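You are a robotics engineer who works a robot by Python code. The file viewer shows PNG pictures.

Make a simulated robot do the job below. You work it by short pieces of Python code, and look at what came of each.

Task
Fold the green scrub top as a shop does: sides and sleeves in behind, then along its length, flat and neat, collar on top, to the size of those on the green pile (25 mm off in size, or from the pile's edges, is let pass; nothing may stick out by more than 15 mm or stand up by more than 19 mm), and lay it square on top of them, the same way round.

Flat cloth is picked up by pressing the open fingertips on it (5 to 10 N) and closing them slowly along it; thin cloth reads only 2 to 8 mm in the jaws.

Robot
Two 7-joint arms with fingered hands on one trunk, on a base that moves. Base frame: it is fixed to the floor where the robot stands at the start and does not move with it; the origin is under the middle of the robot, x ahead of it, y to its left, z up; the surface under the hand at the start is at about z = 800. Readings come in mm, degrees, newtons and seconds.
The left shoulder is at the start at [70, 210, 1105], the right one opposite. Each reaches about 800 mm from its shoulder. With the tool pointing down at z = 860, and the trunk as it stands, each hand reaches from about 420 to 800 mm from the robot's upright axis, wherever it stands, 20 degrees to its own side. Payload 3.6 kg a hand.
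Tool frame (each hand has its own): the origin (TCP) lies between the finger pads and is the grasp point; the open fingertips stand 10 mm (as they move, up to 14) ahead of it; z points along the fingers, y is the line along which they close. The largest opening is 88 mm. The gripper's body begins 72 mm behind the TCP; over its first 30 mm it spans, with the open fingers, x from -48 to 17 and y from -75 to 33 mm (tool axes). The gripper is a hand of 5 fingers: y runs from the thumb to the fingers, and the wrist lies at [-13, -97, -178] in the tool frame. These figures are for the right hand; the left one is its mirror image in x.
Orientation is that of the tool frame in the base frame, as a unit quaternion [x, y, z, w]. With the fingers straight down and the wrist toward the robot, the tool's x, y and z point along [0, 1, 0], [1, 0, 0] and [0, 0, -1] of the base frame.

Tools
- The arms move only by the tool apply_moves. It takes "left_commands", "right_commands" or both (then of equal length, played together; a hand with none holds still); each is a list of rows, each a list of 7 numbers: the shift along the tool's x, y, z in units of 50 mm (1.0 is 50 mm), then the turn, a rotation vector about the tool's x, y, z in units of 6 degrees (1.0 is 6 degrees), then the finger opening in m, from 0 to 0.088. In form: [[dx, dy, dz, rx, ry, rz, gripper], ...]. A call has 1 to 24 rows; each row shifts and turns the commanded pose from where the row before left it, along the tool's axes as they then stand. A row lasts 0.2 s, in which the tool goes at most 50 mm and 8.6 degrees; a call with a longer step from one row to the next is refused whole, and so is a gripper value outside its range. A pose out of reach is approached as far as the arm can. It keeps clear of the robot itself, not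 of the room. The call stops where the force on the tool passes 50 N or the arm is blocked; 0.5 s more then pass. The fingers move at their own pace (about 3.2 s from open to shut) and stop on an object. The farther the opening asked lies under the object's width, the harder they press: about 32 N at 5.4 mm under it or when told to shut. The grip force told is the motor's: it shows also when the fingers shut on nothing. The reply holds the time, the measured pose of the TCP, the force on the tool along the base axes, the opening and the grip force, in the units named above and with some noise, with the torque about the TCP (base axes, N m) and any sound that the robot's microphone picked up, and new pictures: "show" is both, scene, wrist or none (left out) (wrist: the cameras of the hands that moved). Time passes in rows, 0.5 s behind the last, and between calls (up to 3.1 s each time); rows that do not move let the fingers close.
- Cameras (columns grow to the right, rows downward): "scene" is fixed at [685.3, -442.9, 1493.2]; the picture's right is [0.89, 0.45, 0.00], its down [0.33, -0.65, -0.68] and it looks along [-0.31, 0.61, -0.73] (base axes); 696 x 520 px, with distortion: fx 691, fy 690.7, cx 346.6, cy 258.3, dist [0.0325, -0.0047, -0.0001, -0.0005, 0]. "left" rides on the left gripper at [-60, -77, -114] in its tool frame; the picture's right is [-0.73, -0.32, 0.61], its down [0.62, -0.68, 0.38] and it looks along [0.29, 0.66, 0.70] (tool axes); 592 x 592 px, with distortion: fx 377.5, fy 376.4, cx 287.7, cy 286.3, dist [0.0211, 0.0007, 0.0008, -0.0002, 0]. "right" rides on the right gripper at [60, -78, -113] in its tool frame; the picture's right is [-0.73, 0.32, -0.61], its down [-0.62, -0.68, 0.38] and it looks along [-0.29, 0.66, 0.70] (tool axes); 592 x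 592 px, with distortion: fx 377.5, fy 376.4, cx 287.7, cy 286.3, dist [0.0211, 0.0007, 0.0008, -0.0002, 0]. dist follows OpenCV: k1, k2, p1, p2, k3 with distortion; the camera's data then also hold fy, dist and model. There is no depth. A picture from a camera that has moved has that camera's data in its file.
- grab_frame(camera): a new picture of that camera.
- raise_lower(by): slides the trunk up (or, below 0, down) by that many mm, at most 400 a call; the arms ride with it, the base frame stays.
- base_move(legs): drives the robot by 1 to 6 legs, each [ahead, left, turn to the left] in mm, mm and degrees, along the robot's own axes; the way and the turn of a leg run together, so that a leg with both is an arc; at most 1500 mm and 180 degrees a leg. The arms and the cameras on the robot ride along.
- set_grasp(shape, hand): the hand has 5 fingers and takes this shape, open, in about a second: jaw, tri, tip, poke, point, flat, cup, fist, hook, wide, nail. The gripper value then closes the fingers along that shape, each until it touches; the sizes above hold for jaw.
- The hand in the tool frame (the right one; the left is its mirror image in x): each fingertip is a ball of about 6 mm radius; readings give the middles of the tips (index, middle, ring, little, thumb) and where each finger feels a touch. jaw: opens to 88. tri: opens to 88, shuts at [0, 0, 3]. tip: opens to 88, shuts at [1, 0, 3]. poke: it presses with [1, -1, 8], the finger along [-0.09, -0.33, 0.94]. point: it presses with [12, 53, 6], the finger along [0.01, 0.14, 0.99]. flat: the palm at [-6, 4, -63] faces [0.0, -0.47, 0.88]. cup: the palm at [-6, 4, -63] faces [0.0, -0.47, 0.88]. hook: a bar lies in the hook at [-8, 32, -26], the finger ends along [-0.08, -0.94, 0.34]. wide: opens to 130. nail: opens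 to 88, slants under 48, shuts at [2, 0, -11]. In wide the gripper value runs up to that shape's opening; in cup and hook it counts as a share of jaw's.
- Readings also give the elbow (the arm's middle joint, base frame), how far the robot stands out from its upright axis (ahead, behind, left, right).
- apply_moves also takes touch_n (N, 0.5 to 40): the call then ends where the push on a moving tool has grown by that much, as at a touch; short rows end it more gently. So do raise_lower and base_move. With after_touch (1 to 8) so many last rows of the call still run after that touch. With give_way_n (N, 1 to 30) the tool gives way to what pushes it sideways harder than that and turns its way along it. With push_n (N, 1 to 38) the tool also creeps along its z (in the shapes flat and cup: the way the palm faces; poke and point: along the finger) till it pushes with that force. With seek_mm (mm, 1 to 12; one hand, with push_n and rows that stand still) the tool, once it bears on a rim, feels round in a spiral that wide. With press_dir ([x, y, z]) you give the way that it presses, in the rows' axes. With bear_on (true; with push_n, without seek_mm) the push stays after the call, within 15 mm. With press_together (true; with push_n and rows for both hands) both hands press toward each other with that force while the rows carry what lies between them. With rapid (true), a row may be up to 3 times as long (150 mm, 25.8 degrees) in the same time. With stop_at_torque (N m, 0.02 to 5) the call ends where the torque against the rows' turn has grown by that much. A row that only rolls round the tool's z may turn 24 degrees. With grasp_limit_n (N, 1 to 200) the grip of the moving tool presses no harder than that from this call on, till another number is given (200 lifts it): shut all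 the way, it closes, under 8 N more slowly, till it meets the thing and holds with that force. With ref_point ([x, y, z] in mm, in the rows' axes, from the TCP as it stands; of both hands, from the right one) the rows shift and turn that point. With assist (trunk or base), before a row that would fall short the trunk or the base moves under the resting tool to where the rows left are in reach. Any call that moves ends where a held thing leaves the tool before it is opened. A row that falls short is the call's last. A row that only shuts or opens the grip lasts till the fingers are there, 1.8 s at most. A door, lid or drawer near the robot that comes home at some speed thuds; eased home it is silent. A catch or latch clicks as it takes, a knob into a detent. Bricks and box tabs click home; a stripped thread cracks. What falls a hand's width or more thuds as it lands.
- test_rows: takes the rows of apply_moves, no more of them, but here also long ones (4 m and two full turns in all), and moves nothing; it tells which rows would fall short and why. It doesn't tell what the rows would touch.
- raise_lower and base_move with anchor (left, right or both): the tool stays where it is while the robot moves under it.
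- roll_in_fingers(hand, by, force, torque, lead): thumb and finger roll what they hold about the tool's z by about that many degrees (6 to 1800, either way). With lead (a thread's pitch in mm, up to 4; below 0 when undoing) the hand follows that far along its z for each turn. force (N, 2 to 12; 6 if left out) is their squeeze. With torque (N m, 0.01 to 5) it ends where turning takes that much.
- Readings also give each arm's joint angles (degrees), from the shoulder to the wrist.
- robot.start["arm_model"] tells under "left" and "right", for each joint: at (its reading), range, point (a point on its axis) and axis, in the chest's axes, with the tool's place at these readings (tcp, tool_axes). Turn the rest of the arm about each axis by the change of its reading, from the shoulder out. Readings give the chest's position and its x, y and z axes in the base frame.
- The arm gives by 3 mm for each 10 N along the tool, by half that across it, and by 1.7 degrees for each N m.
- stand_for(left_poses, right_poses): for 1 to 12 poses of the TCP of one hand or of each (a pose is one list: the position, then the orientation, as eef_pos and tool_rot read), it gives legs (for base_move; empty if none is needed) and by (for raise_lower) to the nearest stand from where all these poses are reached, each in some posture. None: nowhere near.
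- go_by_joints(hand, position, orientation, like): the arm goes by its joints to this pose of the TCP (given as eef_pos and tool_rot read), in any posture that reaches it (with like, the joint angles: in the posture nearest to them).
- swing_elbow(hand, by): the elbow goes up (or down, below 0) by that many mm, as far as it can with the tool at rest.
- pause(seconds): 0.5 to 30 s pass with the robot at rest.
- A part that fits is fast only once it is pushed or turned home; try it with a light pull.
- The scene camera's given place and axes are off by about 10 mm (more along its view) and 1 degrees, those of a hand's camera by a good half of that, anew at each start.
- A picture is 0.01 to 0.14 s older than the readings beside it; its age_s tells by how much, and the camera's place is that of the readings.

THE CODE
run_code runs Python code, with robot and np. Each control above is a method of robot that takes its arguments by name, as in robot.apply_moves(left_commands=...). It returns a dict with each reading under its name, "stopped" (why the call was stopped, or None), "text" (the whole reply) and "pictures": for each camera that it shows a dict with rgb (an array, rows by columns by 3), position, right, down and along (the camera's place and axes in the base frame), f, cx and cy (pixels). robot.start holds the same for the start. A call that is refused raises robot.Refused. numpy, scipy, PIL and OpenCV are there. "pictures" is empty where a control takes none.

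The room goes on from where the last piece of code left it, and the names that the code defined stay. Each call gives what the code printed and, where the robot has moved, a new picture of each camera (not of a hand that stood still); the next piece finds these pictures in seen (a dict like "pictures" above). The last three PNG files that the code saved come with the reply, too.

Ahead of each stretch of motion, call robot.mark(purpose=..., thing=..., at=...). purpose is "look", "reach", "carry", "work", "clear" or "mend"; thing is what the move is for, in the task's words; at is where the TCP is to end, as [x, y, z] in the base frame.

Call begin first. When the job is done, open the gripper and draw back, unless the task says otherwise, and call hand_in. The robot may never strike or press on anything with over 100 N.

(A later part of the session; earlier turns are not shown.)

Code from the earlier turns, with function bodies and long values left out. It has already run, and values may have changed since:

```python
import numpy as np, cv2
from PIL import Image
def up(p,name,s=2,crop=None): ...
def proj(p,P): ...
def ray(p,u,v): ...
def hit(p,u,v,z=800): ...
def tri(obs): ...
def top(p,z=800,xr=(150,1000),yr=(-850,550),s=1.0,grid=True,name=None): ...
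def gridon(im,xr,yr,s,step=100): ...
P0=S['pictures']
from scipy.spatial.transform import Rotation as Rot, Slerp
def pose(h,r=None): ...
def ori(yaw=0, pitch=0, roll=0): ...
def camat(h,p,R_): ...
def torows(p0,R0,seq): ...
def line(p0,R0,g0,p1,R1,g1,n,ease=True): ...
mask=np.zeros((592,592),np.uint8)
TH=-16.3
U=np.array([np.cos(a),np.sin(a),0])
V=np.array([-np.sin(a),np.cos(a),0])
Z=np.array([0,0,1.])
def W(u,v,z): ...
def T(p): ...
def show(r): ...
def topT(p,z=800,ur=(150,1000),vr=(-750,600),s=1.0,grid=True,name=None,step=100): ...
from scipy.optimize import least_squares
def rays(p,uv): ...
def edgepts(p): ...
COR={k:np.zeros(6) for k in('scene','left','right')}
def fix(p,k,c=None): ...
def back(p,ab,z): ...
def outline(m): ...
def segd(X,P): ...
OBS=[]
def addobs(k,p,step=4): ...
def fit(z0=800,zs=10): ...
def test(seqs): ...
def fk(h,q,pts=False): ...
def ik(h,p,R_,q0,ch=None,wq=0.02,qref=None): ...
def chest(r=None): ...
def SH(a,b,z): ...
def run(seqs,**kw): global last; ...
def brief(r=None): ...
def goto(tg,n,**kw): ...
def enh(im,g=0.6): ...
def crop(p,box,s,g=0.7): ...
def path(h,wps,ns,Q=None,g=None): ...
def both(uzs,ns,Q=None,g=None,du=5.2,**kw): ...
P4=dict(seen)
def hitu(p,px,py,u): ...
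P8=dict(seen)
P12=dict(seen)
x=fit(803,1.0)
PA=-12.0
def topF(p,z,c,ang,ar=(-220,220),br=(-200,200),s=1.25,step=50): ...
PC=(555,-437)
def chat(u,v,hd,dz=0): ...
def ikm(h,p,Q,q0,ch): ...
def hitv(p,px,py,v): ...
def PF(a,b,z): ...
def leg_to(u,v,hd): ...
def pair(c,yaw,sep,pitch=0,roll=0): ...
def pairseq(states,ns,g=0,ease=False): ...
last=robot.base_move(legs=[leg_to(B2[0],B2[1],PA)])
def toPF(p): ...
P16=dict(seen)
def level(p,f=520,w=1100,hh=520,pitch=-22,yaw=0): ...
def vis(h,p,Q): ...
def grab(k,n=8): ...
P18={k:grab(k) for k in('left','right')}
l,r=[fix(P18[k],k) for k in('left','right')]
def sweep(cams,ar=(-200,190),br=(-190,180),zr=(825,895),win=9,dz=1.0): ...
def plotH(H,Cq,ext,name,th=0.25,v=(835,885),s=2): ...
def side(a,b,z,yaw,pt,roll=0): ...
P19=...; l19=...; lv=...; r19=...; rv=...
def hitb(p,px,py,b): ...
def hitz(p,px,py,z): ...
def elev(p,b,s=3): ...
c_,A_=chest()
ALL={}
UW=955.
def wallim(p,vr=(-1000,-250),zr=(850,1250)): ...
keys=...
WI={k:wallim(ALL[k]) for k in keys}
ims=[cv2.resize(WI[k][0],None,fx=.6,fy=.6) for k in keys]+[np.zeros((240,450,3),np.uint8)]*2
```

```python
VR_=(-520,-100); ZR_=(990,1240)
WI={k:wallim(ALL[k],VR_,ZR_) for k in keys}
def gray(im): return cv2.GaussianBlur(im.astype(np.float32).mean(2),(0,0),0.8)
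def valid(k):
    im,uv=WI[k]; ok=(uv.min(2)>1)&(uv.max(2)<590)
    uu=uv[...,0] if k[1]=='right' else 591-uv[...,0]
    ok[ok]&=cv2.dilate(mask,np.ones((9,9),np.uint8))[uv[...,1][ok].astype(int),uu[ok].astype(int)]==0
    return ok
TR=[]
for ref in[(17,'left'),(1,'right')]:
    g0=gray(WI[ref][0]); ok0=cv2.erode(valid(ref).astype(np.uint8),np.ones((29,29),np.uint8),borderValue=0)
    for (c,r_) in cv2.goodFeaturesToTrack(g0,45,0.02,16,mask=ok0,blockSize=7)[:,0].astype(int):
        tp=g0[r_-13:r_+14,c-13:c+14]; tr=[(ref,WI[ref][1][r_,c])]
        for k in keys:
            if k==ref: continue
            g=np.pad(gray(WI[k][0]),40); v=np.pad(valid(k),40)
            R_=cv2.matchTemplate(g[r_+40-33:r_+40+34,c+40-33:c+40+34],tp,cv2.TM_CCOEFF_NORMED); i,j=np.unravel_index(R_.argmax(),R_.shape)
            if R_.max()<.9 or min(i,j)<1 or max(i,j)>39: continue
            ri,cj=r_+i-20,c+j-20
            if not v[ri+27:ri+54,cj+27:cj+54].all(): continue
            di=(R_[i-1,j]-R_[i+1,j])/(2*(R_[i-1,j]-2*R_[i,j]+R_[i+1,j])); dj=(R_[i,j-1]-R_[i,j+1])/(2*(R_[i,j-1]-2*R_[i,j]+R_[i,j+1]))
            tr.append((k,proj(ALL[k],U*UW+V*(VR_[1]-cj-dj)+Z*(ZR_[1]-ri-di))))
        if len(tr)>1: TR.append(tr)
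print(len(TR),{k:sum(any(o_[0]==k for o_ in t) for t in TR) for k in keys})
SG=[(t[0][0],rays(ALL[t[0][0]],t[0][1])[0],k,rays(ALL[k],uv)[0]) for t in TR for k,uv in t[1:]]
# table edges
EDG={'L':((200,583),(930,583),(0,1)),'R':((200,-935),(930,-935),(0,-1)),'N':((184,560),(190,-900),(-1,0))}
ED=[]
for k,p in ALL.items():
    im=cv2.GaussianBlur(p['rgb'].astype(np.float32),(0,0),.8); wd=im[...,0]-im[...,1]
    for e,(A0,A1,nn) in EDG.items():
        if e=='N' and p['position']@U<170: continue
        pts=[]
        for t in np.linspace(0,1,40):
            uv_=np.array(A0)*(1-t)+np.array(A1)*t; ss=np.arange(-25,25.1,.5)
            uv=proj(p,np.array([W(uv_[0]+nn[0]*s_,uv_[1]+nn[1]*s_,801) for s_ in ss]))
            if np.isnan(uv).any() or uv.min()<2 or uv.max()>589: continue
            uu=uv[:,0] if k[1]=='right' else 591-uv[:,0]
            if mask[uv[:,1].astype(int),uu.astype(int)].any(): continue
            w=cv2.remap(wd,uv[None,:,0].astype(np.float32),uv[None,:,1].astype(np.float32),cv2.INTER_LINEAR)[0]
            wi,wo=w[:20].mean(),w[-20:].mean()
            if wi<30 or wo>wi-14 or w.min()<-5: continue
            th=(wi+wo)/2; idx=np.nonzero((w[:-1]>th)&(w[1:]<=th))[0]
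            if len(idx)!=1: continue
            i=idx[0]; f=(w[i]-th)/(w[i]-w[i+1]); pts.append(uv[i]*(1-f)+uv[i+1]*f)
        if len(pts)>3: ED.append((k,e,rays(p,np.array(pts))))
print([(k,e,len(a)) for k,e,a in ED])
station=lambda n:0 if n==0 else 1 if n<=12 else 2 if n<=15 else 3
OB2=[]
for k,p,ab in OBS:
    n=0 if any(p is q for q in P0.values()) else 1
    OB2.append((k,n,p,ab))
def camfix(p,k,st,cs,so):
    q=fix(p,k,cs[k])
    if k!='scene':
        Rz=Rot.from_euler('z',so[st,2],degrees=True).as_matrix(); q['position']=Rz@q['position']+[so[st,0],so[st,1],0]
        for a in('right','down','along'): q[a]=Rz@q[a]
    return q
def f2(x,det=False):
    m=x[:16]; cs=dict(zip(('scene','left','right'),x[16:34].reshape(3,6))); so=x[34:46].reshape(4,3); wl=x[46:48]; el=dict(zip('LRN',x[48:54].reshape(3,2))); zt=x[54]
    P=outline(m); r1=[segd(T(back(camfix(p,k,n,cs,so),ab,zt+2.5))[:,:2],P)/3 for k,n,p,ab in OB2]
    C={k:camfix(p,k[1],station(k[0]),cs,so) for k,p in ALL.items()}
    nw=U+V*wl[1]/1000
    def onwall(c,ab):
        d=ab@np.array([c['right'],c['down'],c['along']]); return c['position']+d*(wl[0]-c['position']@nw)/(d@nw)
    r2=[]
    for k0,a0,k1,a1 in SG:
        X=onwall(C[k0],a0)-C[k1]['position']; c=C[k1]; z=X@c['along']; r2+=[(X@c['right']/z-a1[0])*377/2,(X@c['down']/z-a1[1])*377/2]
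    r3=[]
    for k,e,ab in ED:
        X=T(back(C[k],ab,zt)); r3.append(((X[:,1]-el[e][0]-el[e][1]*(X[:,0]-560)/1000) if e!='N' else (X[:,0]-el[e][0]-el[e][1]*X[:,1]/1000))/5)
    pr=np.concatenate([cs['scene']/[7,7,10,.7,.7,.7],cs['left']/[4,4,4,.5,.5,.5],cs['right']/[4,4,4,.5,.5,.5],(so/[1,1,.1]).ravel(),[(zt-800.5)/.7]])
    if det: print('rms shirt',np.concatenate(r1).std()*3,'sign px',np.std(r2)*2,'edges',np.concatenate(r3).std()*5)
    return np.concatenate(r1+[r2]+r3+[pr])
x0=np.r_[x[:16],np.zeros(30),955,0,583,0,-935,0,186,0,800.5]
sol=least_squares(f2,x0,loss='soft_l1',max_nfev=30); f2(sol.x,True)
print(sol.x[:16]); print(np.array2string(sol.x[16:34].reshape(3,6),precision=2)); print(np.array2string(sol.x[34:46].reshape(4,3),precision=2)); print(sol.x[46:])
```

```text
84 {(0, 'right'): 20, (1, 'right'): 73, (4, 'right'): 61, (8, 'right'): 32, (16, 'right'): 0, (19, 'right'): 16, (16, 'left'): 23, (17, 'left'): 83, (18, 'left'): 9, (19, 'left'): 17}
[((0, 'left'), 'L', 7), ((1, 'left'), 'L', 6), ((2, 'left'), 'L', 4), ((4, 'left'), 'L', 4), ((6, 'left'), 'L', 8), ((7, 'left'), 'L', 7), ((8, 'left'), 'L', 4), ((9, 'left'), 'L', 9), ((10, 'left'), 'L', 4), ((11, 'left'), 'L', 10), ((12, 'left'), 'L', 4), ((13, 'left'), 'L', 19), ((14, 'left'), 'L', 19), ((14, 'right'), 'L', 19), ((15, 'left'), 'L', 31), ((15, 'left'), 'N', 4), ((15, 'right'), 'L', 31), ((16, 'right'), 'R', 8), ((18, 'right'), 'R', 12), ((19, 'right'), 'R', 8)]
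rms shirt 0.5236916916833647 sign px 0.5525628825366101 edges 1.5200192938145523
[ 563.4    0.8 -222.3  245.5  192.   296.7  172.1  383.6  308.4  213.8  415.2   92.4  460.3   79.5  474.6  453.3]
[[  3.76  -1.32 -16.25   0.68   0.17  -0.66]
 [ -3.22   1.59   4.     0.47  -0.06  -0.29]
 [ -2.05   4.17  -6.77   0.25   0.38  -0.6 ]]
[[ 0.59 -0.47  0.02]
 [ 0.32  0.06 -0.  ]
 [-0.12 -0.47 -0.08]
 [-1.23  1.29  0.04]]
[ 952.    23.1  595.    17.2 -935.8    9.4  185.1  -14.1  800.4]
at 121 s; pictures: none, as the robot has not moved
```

```python
def blob(p,u,v):
    im=p['rgb'].astype(float); m=((im[...,0]-im[...,1]>-22)&(im[...,2]>60)&(im[...,0]>115)).astype(np.uint8)
    n,lab,st,ce=cv2.connectedComponentsWithStats(m); i=min([i for i in range(1,n) if 25<st[i,4]<1500],key=lambda i:np.hypot(*(ce[i]-[u,v]))); return ce[i]
TRK=[[((10,'left'),470,137),((12,'left'),470,139),((13,'left'),503,13),((14,'left'),390,101),((14,'right'),196,99),((11,'left'),0,0)][:4+1],
     [((18,'left'),484,122),((18,'right'),123,133)],[((17,'left'),447,131),((17,'right'),158,146)]]
TRK[0].pop(2)
TRK=[[(k,rays(ALL[k],blob(ALL[k],u,v))[0]) for k,u,v in t] for t in TRK]
FT={'left':[(200+372/4-.5,230+295/4-.5),(200+278/4-.5,230+370/4-.5),(200+585/4-.5,230+850/4-.5)],'right':[(200+358/4-.5,230+252/4-.5),(200+443/4-.5,230+330/4-.5),(200+162/4-.5,230+765/4-.5)]}
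FTP=np.array([[5.3,31,3.5],[-9.2,31,3.3],[0,-32,2]])
def f3(x,det=False):
    r=list(f2(x[:55],det)); cs=dict(zip(('scene','left','right'),x[16:34].reshape(3,6))); so=x[34:46].reshape(4,3); off=x[55:61].reshape(2,3); r2=[]
    for t in TRK:
        C=[camfix(ALL[k],k[1],station(k[0]),cs,so) for k,_ in t]; A=np.zeros((3,3)); b=np.zeros(3); Ms=[]
        for c,(k,ab) in zip(C,t):
            d=ab@np.array([c['right'],c['down'],c['along']]); d/=np.linalg.norm(d); M_=np.eye(3)-np.outer(d,d); A+=M_; b+=M_@c['position']; Ms.append(M_)
        X=np.linalg.solve(A,b)
        for c,M_ in zip(C,Ms): r2+=list(M_@(X-c['position'])/0.5)
    r3=[]
    for k in FT:
        c=fix(camat(k,np.zeros(3),Rot.identity()),k,cs[k]); pts=(FTP+off[[0,0,1]])*([-1,1,1] if k=='left' else 1)
        r3+=list((proj(c,pts)-np.array(FT[k])).ravel()/1.0)
    if det: print('trk',np.std(r2)*.5,'tips',np.round(r3,1),off)
    return np.r_[r,r2,r3,(off/[1,1.5,3]).ravel()]
sol=least_squares(f3,np.r_[sol.x,np.zeros(6)],loss='soft_l1',max_nfev=40); f3(sol.x,True)
print(sol.x[:16]); print(np.array2string(sol.x[16:34].reshape(3,6),precision=2)); print(np.array2string(sol.x[34:46].reshape(4,3),precision=2)); print(sol.x[46:55])
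COR.update(dict(zip(('scene','left','right'),sol.x[16:34].reshape(3,6))))
l,r=[fix(P18[k],k) for k in('left','right')]; l19,r19=[fix(P19[k],k) for k in('left','right')]
lv,rv=level(l19,800,1400,560,-15,-62),level(r19,800,1400,560,-15,62)
for nm,ob in(('Lsh',[(l19,311,242),(l,274,162)]),('Rsh',[(r19,266,256),(r,306,176)]),('S',[(l,*blob(l,484,122)),(r,*blob(r,123,133))])):
    X,e=tri(ob); print(nm,toPF(X),np.round(e,1))
Image.fromarray(np.vstack([elev(l19,135,4),elev(r19,-145,4)])).save('b.png')
ims=[topF(fix(P[k],k),824,PC,PA) for P,k in((P0,'right'),(P4,'right'),(P8,'right'),(P16,'left'),(P16,'right'),(P12,'right'))]
Image.fromarray(np.vstack([np.hstack(ims[:3]),np.hstack(ims[3:])])).save('a.png')
```

```text
rms shirt 0.5352349843119106 sign px 0.5768541954210532 edges 1.562636253416815
trk 0.2759712231691354 tips [ 0.4 -0.4  0.2  0.2  0.2  1.1  0.   0.3  0.7 -0.4  0.4 -1.4] [[-0.3 -0.9  3.1]
 [ 0.2 -0.1  6.2]]
[ 563.6    0.9 -223.5  245.8  190.9  296.9  170.9  383.9  307.3  213.9  414.5   92.4  459.7   79.6  474.   452.7]
[[  2.59  -0.78 -17.53   0.68   0.18  -0.72]
 [ -2.98   1.16   3.58   0.48  -0.04  -0.35]
 [ -0.64   4.44  -5.86   0.27   0.37  -0.66]]
[[ 0.16 -0.33  0.02]
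 [ 0.3   0.21  0.01]
 [ 0.02 -0.58 -0.11]
 [-0.63  0.79  0.05]]
[ 952.2   24.6  594.9   17.5 -937.8    9.7  186.4  -14.   800.5]
Lsh [144.8 152.3 860.9] [0.2 0.2]
Rsh [ 137.6 -173.5  852.3] [1.4 1.4]
S [-20.6 -12.6 848.4] [0.4 0.4]
at 121 s; pictures: b.png, a.png
```

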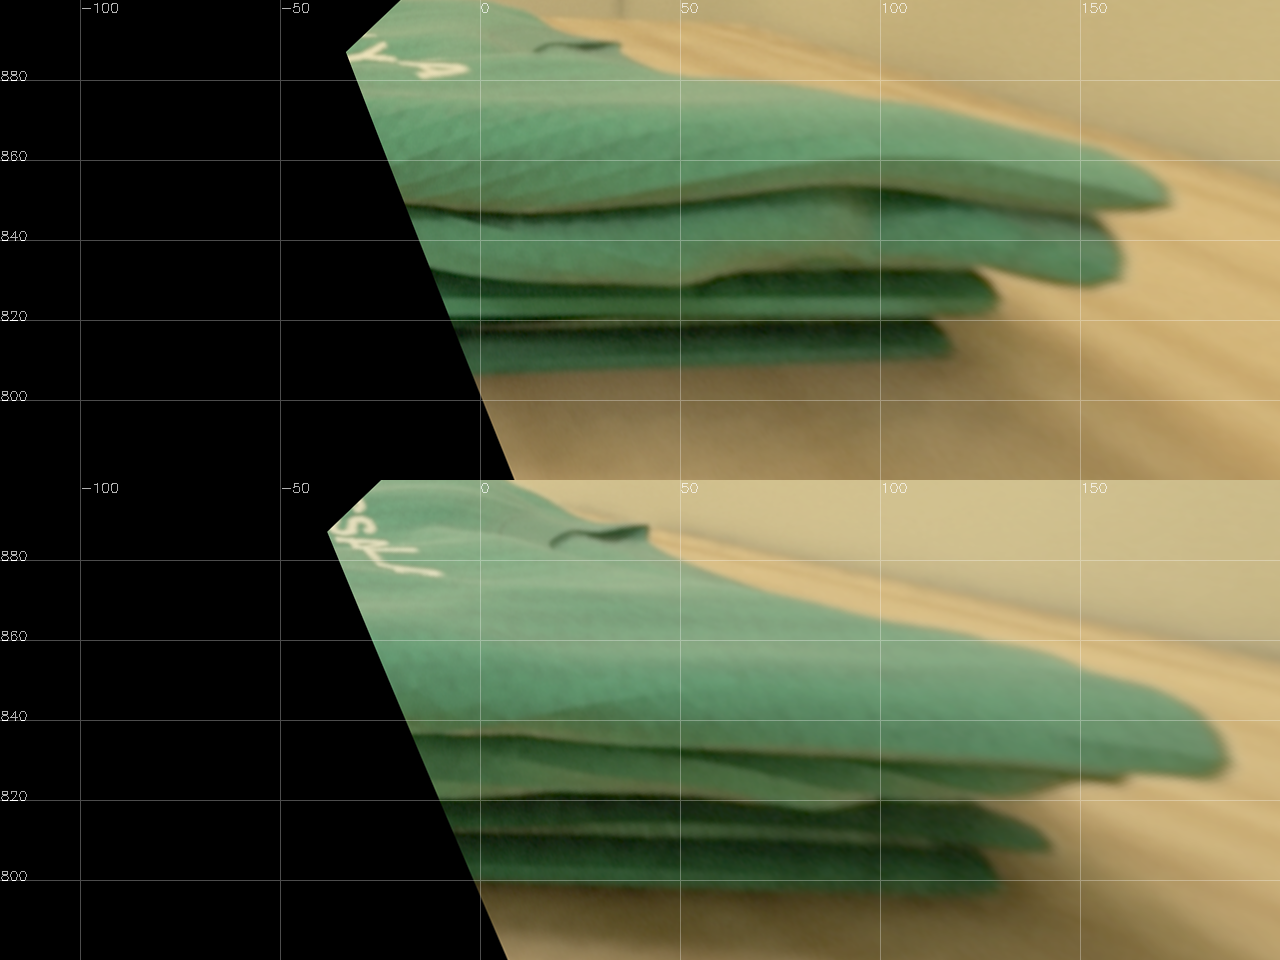

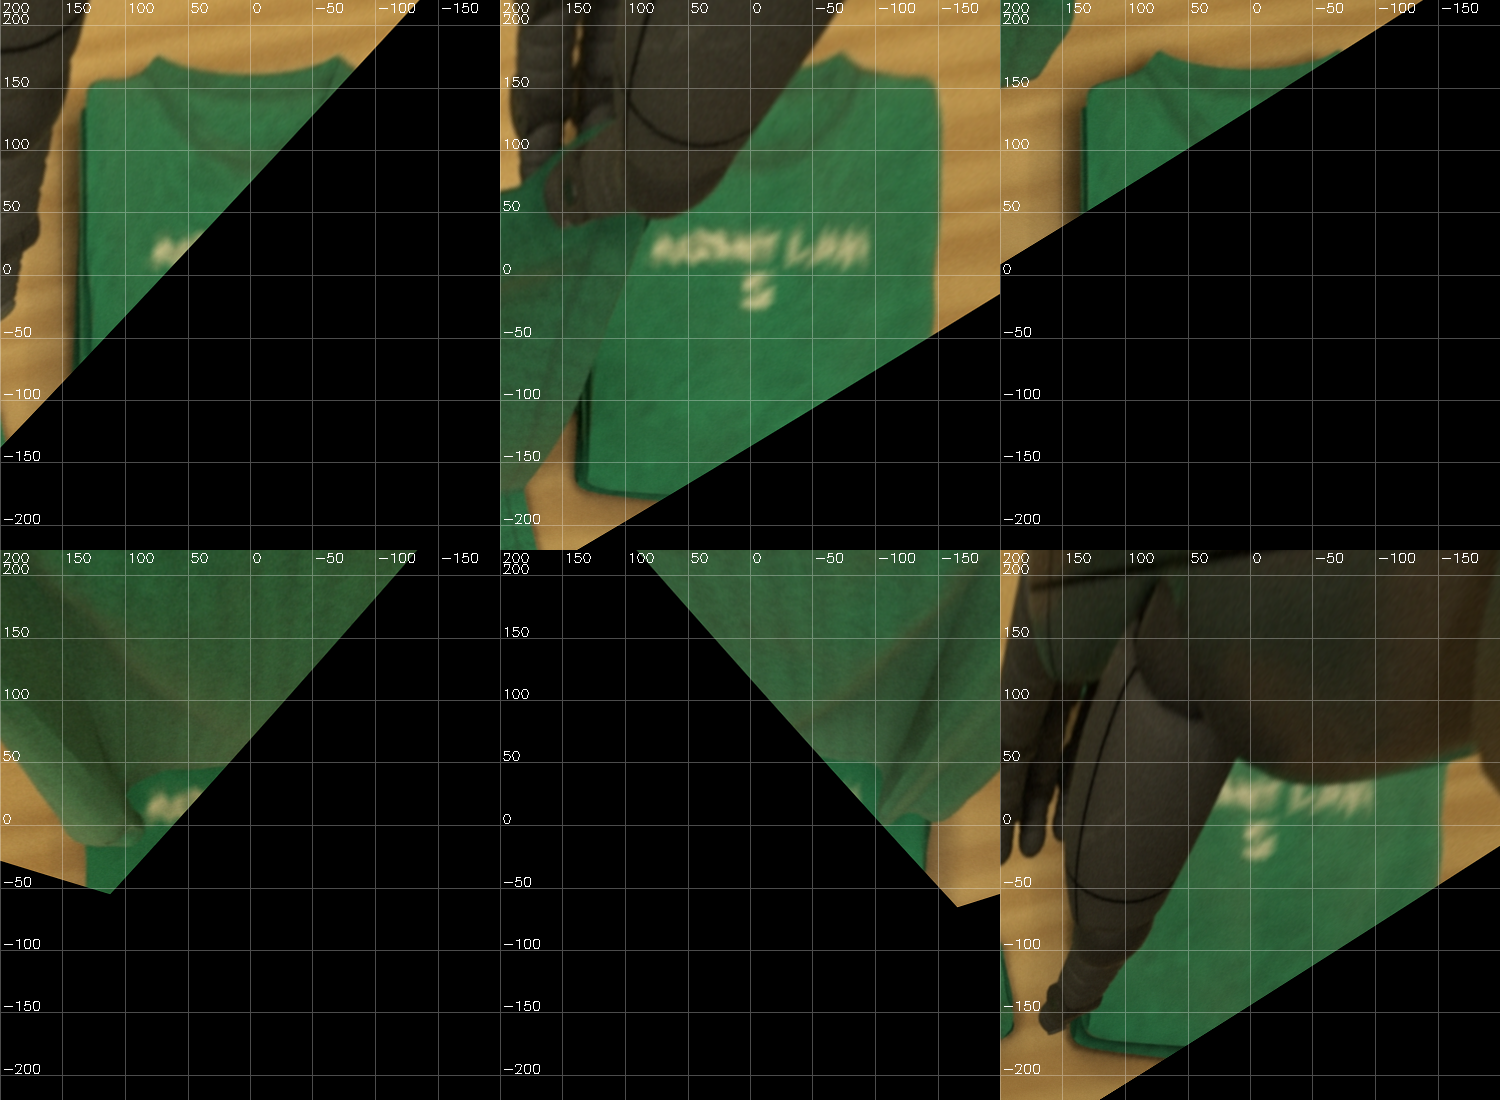

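```python
YW,PT=62,50
OQ={'left':ori(TH+PA-YW,PT),'right':ori(TH+PA+YW,PT)}
HD={'left':np.array([np.cos(np.radians(YW)),-np.sin(np.radians(YW)),0]),'right':np.array([np.cos(np.radians(YW)),np.sin(np.radians(YW)),0])}
PIN={'left':np.array([85.,135,871]),'right':np.array([85.,-151,854])}
robot.mark(purpose='mend',thing='shoulders of the green scrub top',at=PF(*(PIN['right']-26*HD['right'])).tolist())
last=robot.raise_lower(by=-200,anchor='both'); brief()
sq={h:line(*pose(h),0.05,PF(*(PIN[h]-26*HD[h])),OQ[h],0.032,9) for h in PIN}
chk={h:sq[h]+[(PF(*PIN[h]),OQ[h],.032),(PF(*(PIN[h]+[-4,-45 if h=='left' else 50,5])),OQ[h],0)] for h in PIN}
r_=robot.test_rows(**{h+'_commands':torows(*pose(h),chk[h]) for h in sq}); print(r_['text'][:400])
if r_['text'].startswith('every row'):
    run(sq); brief()
    for h in PIN: print(h,toPF(pose(h)[0]),toPF(last[h+'_elbow']))
```

```text
left [ 659.2 -191.7  864.5] F [-1.6, -0.4, -2.0] w 50.0 gf 0.0 q [19.9, 43.1, -13.7, 86.2, 94.7, -48.1, -54.9]
right [ 548.4 -709.3  865.2] F [0.2, 0.4, 0.4] w 49.2 gf 0.1 q [20.9, 47.1, -19.2, 87.7, 97.8, -43.3, -53.3]
t 124.3 chest [-56.3, -331.1, 1158.5] stopped None
   left_fingertips: [[-5.4, 31.0, 4.8], [9.1, 31.0, 4.0], [23.6, 31.2, -0.1], [36.2, 33.4, -10.3], [-0.1, -32.0, 2.2]]
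   right_fingertips: [[5.3, 31.0, 2.8], [-9.3, 30.9, 2.6], [-22.5, 32.1, -0.3], [-35.7, 32.8, -10.2], [0.0, -32.1, 1.2]]
every row is in reach
left fingertips at the last pose, as now bent (base frame): [[518.0, -557.0, 897.0], [532.0, -557.0, 897.0], [547.0, -554.0, 900.0], [559.0, -548.0, 908.0], [523.0, -515.0, 850.0]]
right fingertips at the last pose, as now bent (base frame): [[449.0, -686.0, 881.0], [457.0, -698.0, 881.0], [463.0, -710.0, 884.0], [464.0, -725.0, 891.0], [418.0, -713.0, 833.0]]
left [ 658.3 -297.3  870.6] F [-2.8, -0.5, -3.2] w 29.6 gf 0.0 q [27.6, 24.4, -10.8, 68.1, 111.3, -62.3, -84.7]
right [ 590.1 -622.   853.8] F [0.8, -0.6, 0.2] w 32.8 gf 0.1 q [27.7, 25.6, -13.4, 64.5, 116.2, -61.5, -90.0]
t 126.7 chest [-56.0, -331.3, 1158.7] stopped None
   left_fingertips: [[-5.5, 21.8, 4.3], [9.2, 22.2, 2.2], [23.1, 23.0, -0.6], [35.4, 24.7, -10.8], [0.5, -22.6, 3.4]]
   right_fingertips: [[4.7, 22.2, 3.0], [-9.4, 21.8, 3.2], [-22.6, 22.6, 0.1], [-36.3, 25.0, -9.6], [0.4, -23.3, 2.2]]
   left joints allow a turn about the tool's z of: [40.0, -40.0]
   right joints allow a turn about the tool's z of: [40.0, -30.0]
left [ 72.  158.1 870.6] [-304.4  327.   923. ]
right [  72.8 -173.6  853.8] [-303.  -342.3  925. ]
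at 127 s; pictures: scene, right, left
```

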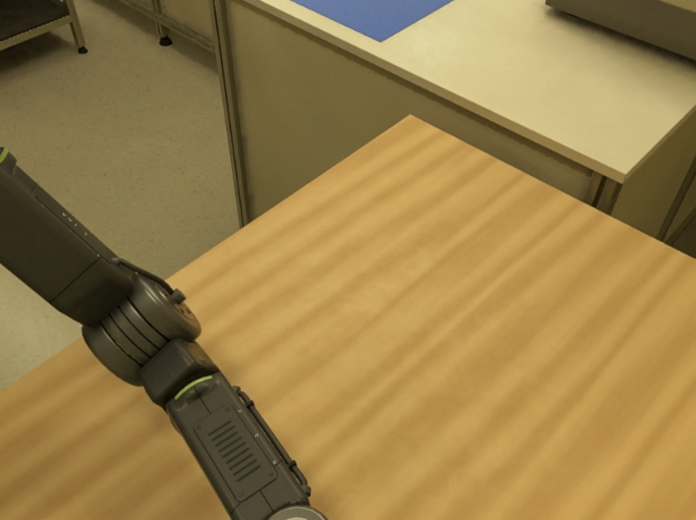

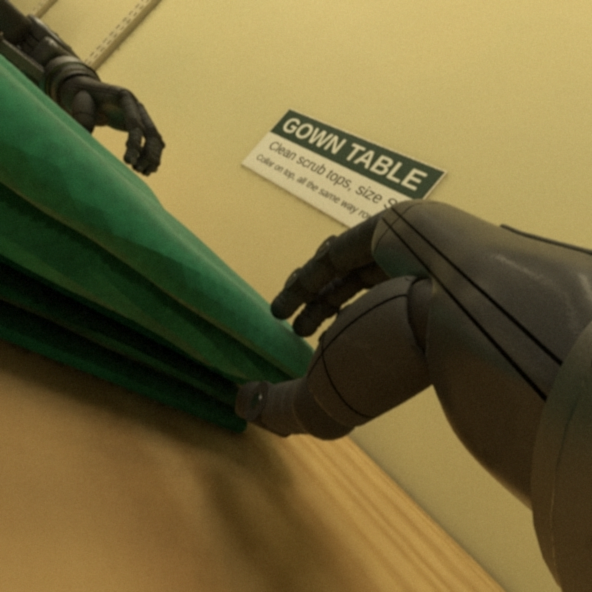

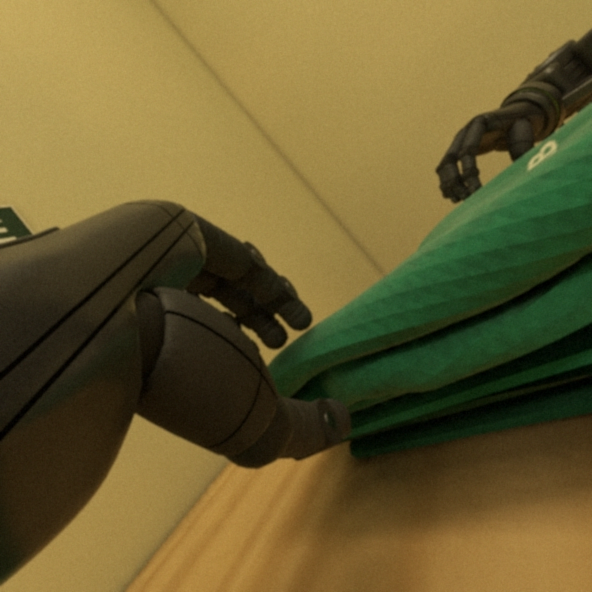

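```python
P20={k:grab(k,6) for k in('left','right')}
l20,r20=[fix(P20[k],k) for k in('left','right')]
print(toPF(l20['position']),toPF(r20['position']))
Image.fromarray(np.vstack([elev(l20,148,4),elev(r20,-165,4)])).save('b.png')
Image.fromarray(np.vstack([elev(l19,148,4),elev(r19,-165,4)])).save('c.png')
```

```text
[-40.4 250.8 886.5] [ -46.9 -272.6  863.2]
at 127 s; pictures: b.png, c.png
```

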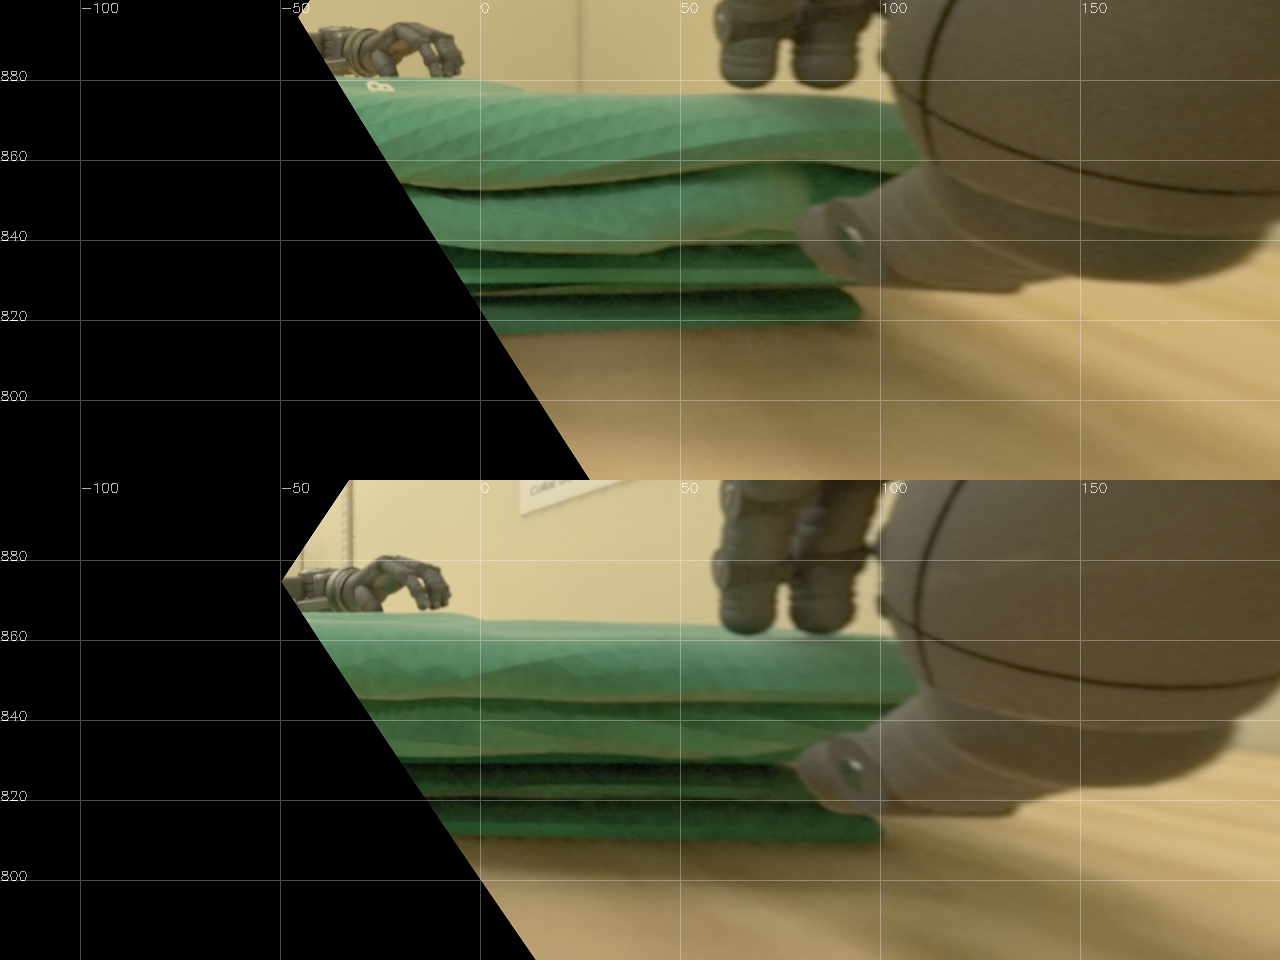

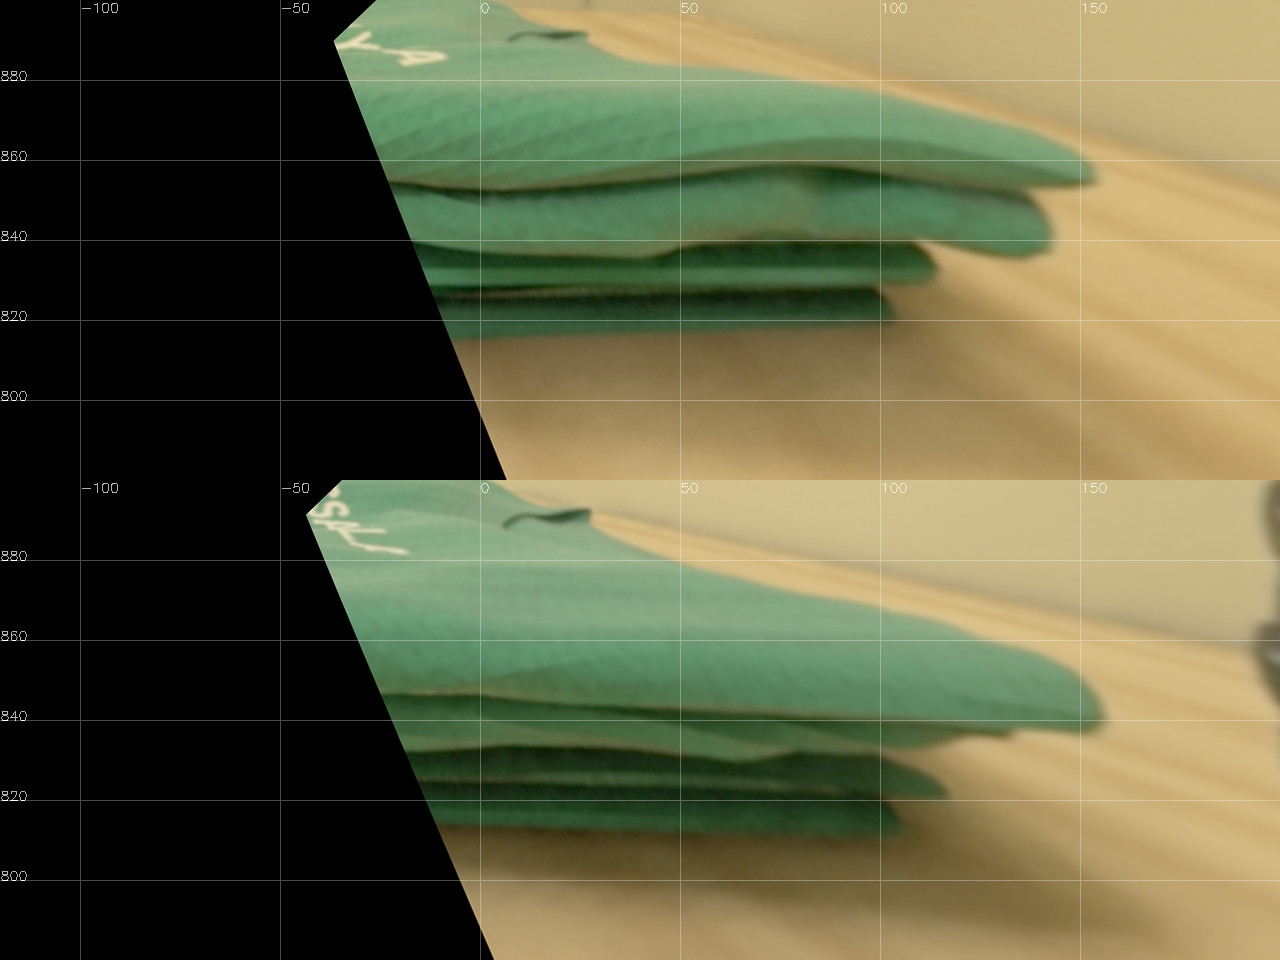

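```python
PIN={'left':np.array([85.,133,877]),'right':np.array([85.,-151,859])}
robot.mark(purpose='mend',thing='shoulders of the green scrub top',at=PF(*PIN['right']).tolist())
run({h:path(h,[PF(*(PIN[h]-20*HD[h])),PF(*PIN[h])],[2,5],OQ[h]) for h in PIN}); brief()
P21={k:grab(k,4) for k in('left','right')}
Image.fromarray(np.hstack([crop(P21['left'],(230,240,480,480),3,.5),crop(P21['right'],(110,220,360,460),3,.5)])).save('a.png')
```

```text
left [ 665.9 -325.3  876.9] F [-3.2, 0.0, -3.8] w 29.6 gf 0.1 q [29.9, 21.7, -12.5, 67.0, 109.4, -60.3, -84.0]
right [ 606.4 -602.5  859.3] F [0.8, -1.2, -0.4] w 32.8 gf 0.1 q [30.0, 23.6, -15.2, 64.1, 113.8, -59.4, -88.1]
t 129.3 chest [-55.9, -331.4, 1158.7] stopped None
   left_fingertips: [[-5.5, 21.8, 4.3], [9.2, 22.2, 2.2], [23.1, 23.0, -0.6], [35.4, 24.7, -10.8], [0.5, -22.6, 3.4]]
   right_fingertips: [[4.7, 22.2, 3.0], [-9.4, 21.8, 3.2], [-22.6, 22.6, 0.1], [-36.3, 25.0, -9.6], [0.4, -23.3, 2.2]]
   left joints allow a turn about the tool's z of: [40.0, -40.0]
   right joints allow a turn about the tool's z of: [40.0, -30.0]
at 129 s; pictures: scene, right, left, a.png
```

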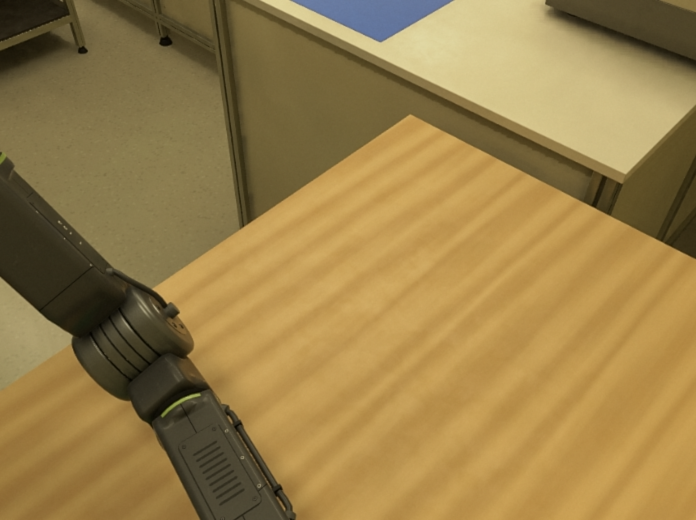

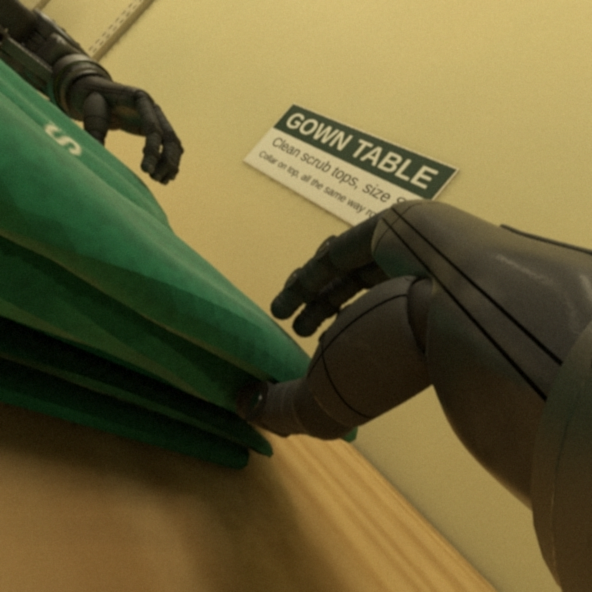

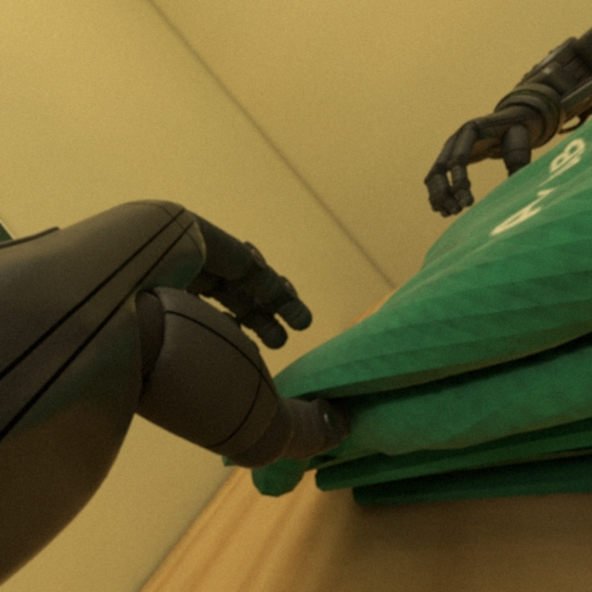

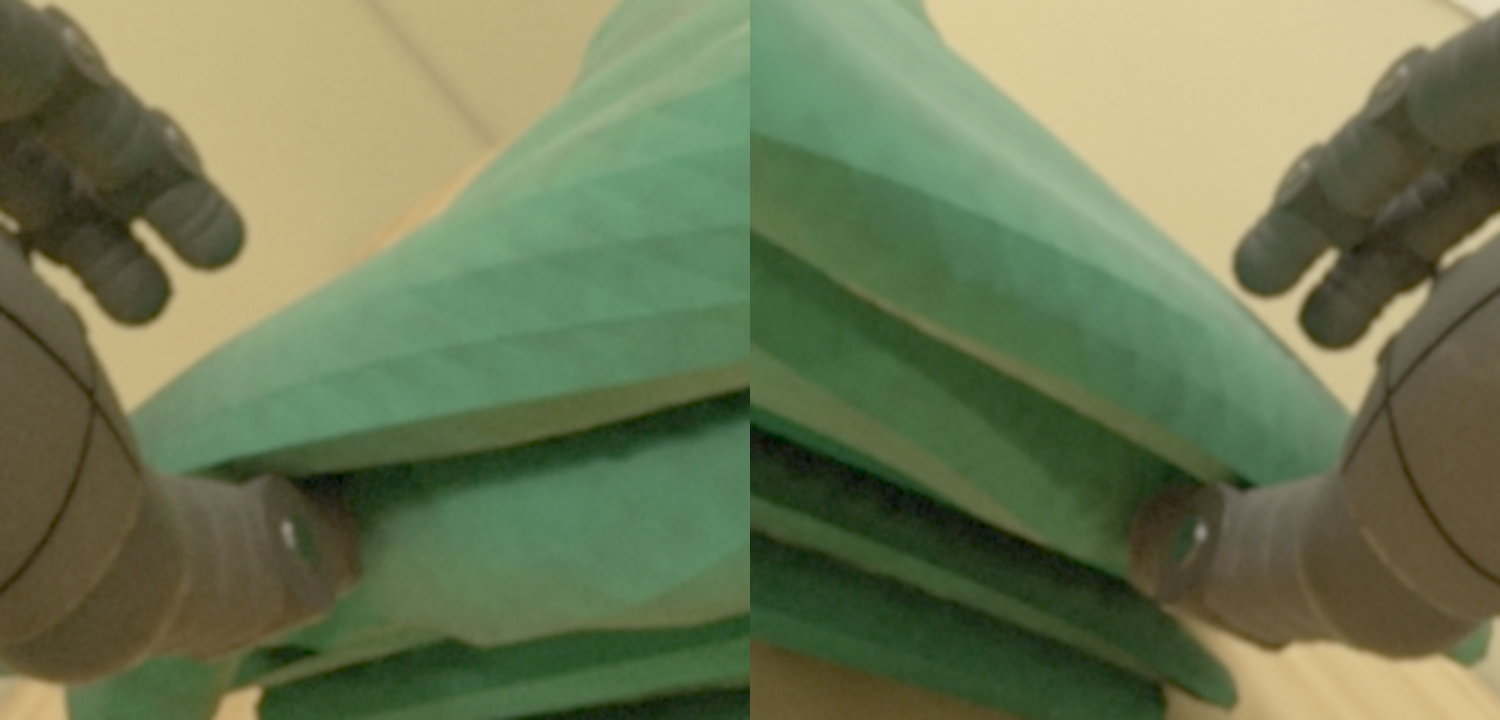

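```python
PIN2={'left':np.array([86.,131,873]),'right':np.array([86.,-149,856])}
robot.mark(purpose='mend',thing='side folds of the green scrub top',at=PF(86,-102,858).tolist())
run({h:path(h,[PF(*PIN2[h]),PF(*PIN2[h])],[6,3],OQ[h],[0,0]) for h in PIN},grasp_limit_n=12,show='wrist'); brief(); Pa=last['pictures']
if min(last['left_width'],last['right_width'])>1.5:
    PIN3={'left':np.array([86.,95,873]),'right':np.array([86.,-102,858])}
    run({h:line(*pose(h),0,PF(*PIN3[h]),OQ[h],0,10) for h in PIN}); brief()
Image.fromarray(np.hstack([enh(Pa['left']['rgb']),enh(Pa['right']['rgb'])])).save('a.png')
```

```text
left [ 665.6 -326.4  874.4] F [-3.6, -0.7, -3.3] w 10.0 gf 12.3 q [29.9, 21.4, -12.5, 66.5, 109.4, -60.3, -84.5]
right [ 608.4 -600.7  857.1] F [0.6, -0.5, 1.8] w 0.0 gf 11.9 q [30.7, 22.8, -15.1, 62.1, 114.3, -60.4, -89.5]
t 131.6 chest [-56.0, -331.2, 1158.7] stopped None
   left_mean force: [-3.37, -0.59, -3.24]
   left_fingertips: [[-4.1, 9.7, 3.5], [10.6, 11.4, 2.2], [23.9, 6.6, 1.2], [34.9, 7.6, -10.1], [-0.7, -4.3, 0.2]]
   right_mean force: [0.37, -0.72, 1.35]
   right_fingertips: [[4.9, 5.8, 4.0], [-9.2, 4.2, 3.8], [-24.1, 0.2, 1.6], [-35.9, 0.5, -10.1], [-1.1, -11.3, 4.2]]
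   left joints allow a turn about the tool's z of: [40.0, -40.0]
   right joints allow a turn about the tool's z of: [40.0, -30.0]
at 132 s; pictures: scene, right, left, a.png
```

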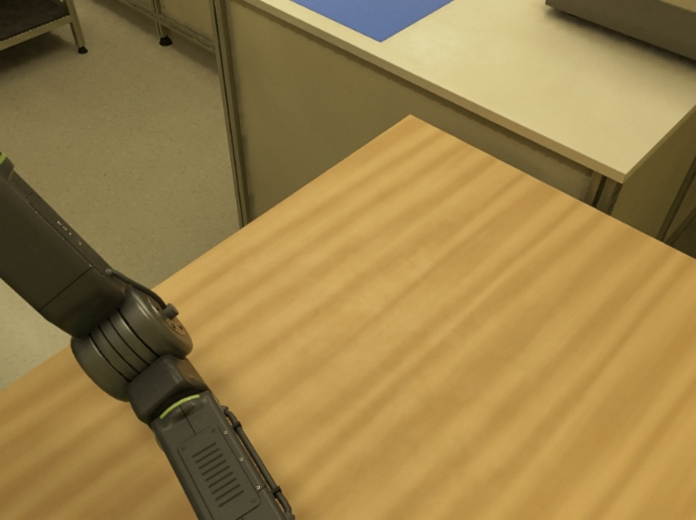

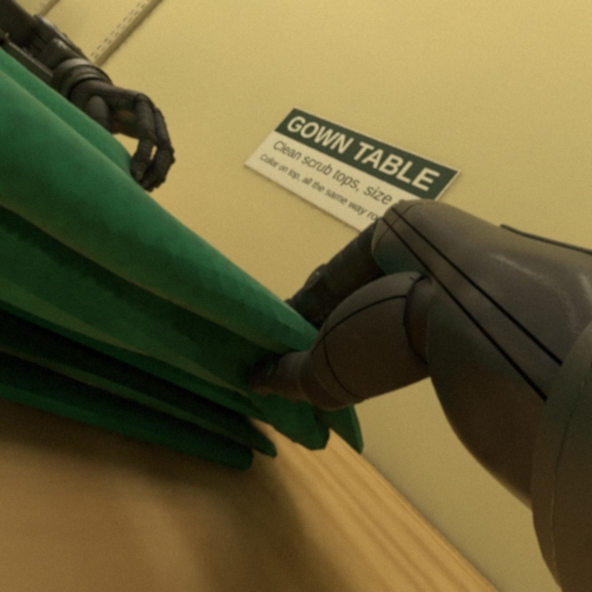

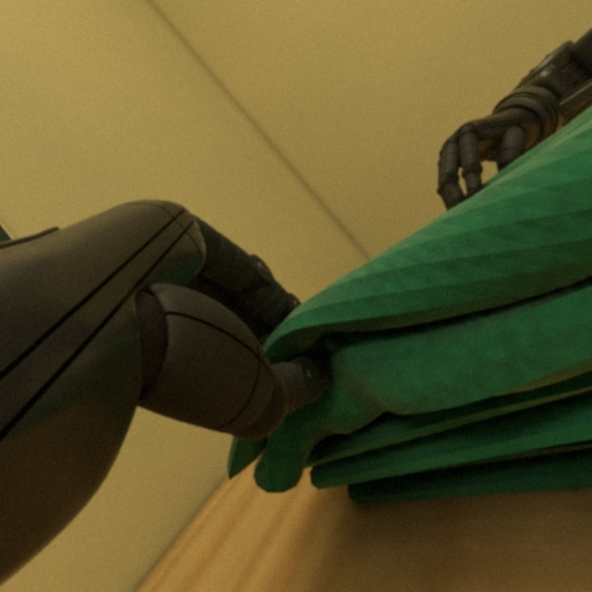

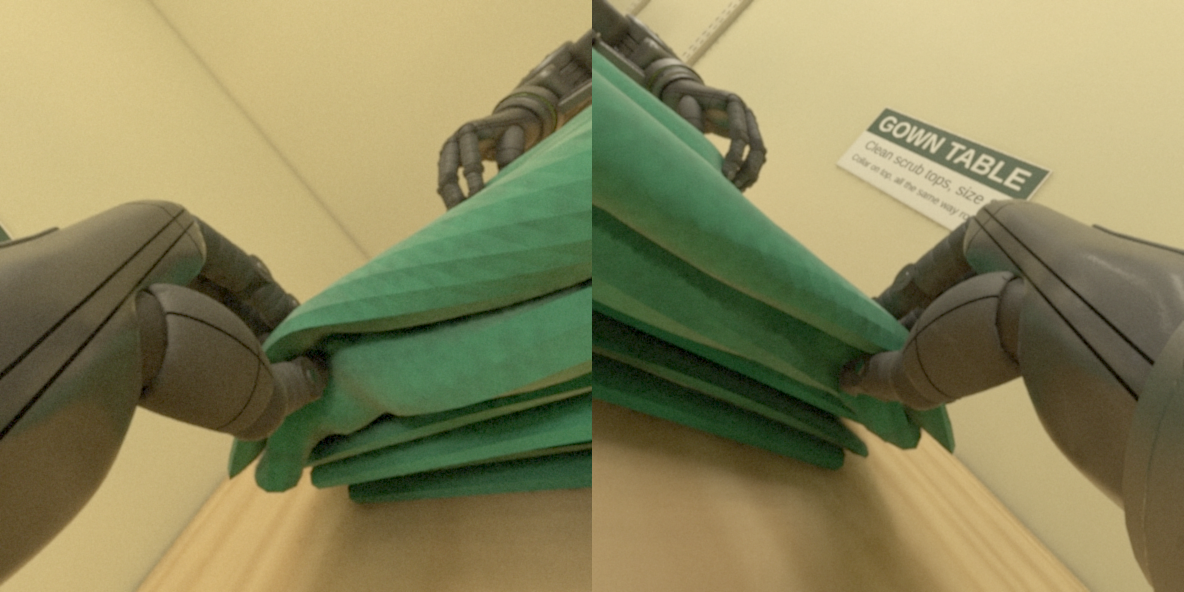

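```python
P22={k:grab(k,10) for k in('left','right')}
Image.fromarray(np.hstack([crop(P22['left'],(210,280,430,500),4,.45),crop(P22['right'],(170,270,390,490),4,.45)])).save('a.png')
Image.fromarray(np.vstack([elev(fix(P22['left'],'left'),140,4),elev(fix(P22['right'],'right'),-158,4)])).save('b.png')
```

```text
at 132 s; pictures: a.png, b.png
```

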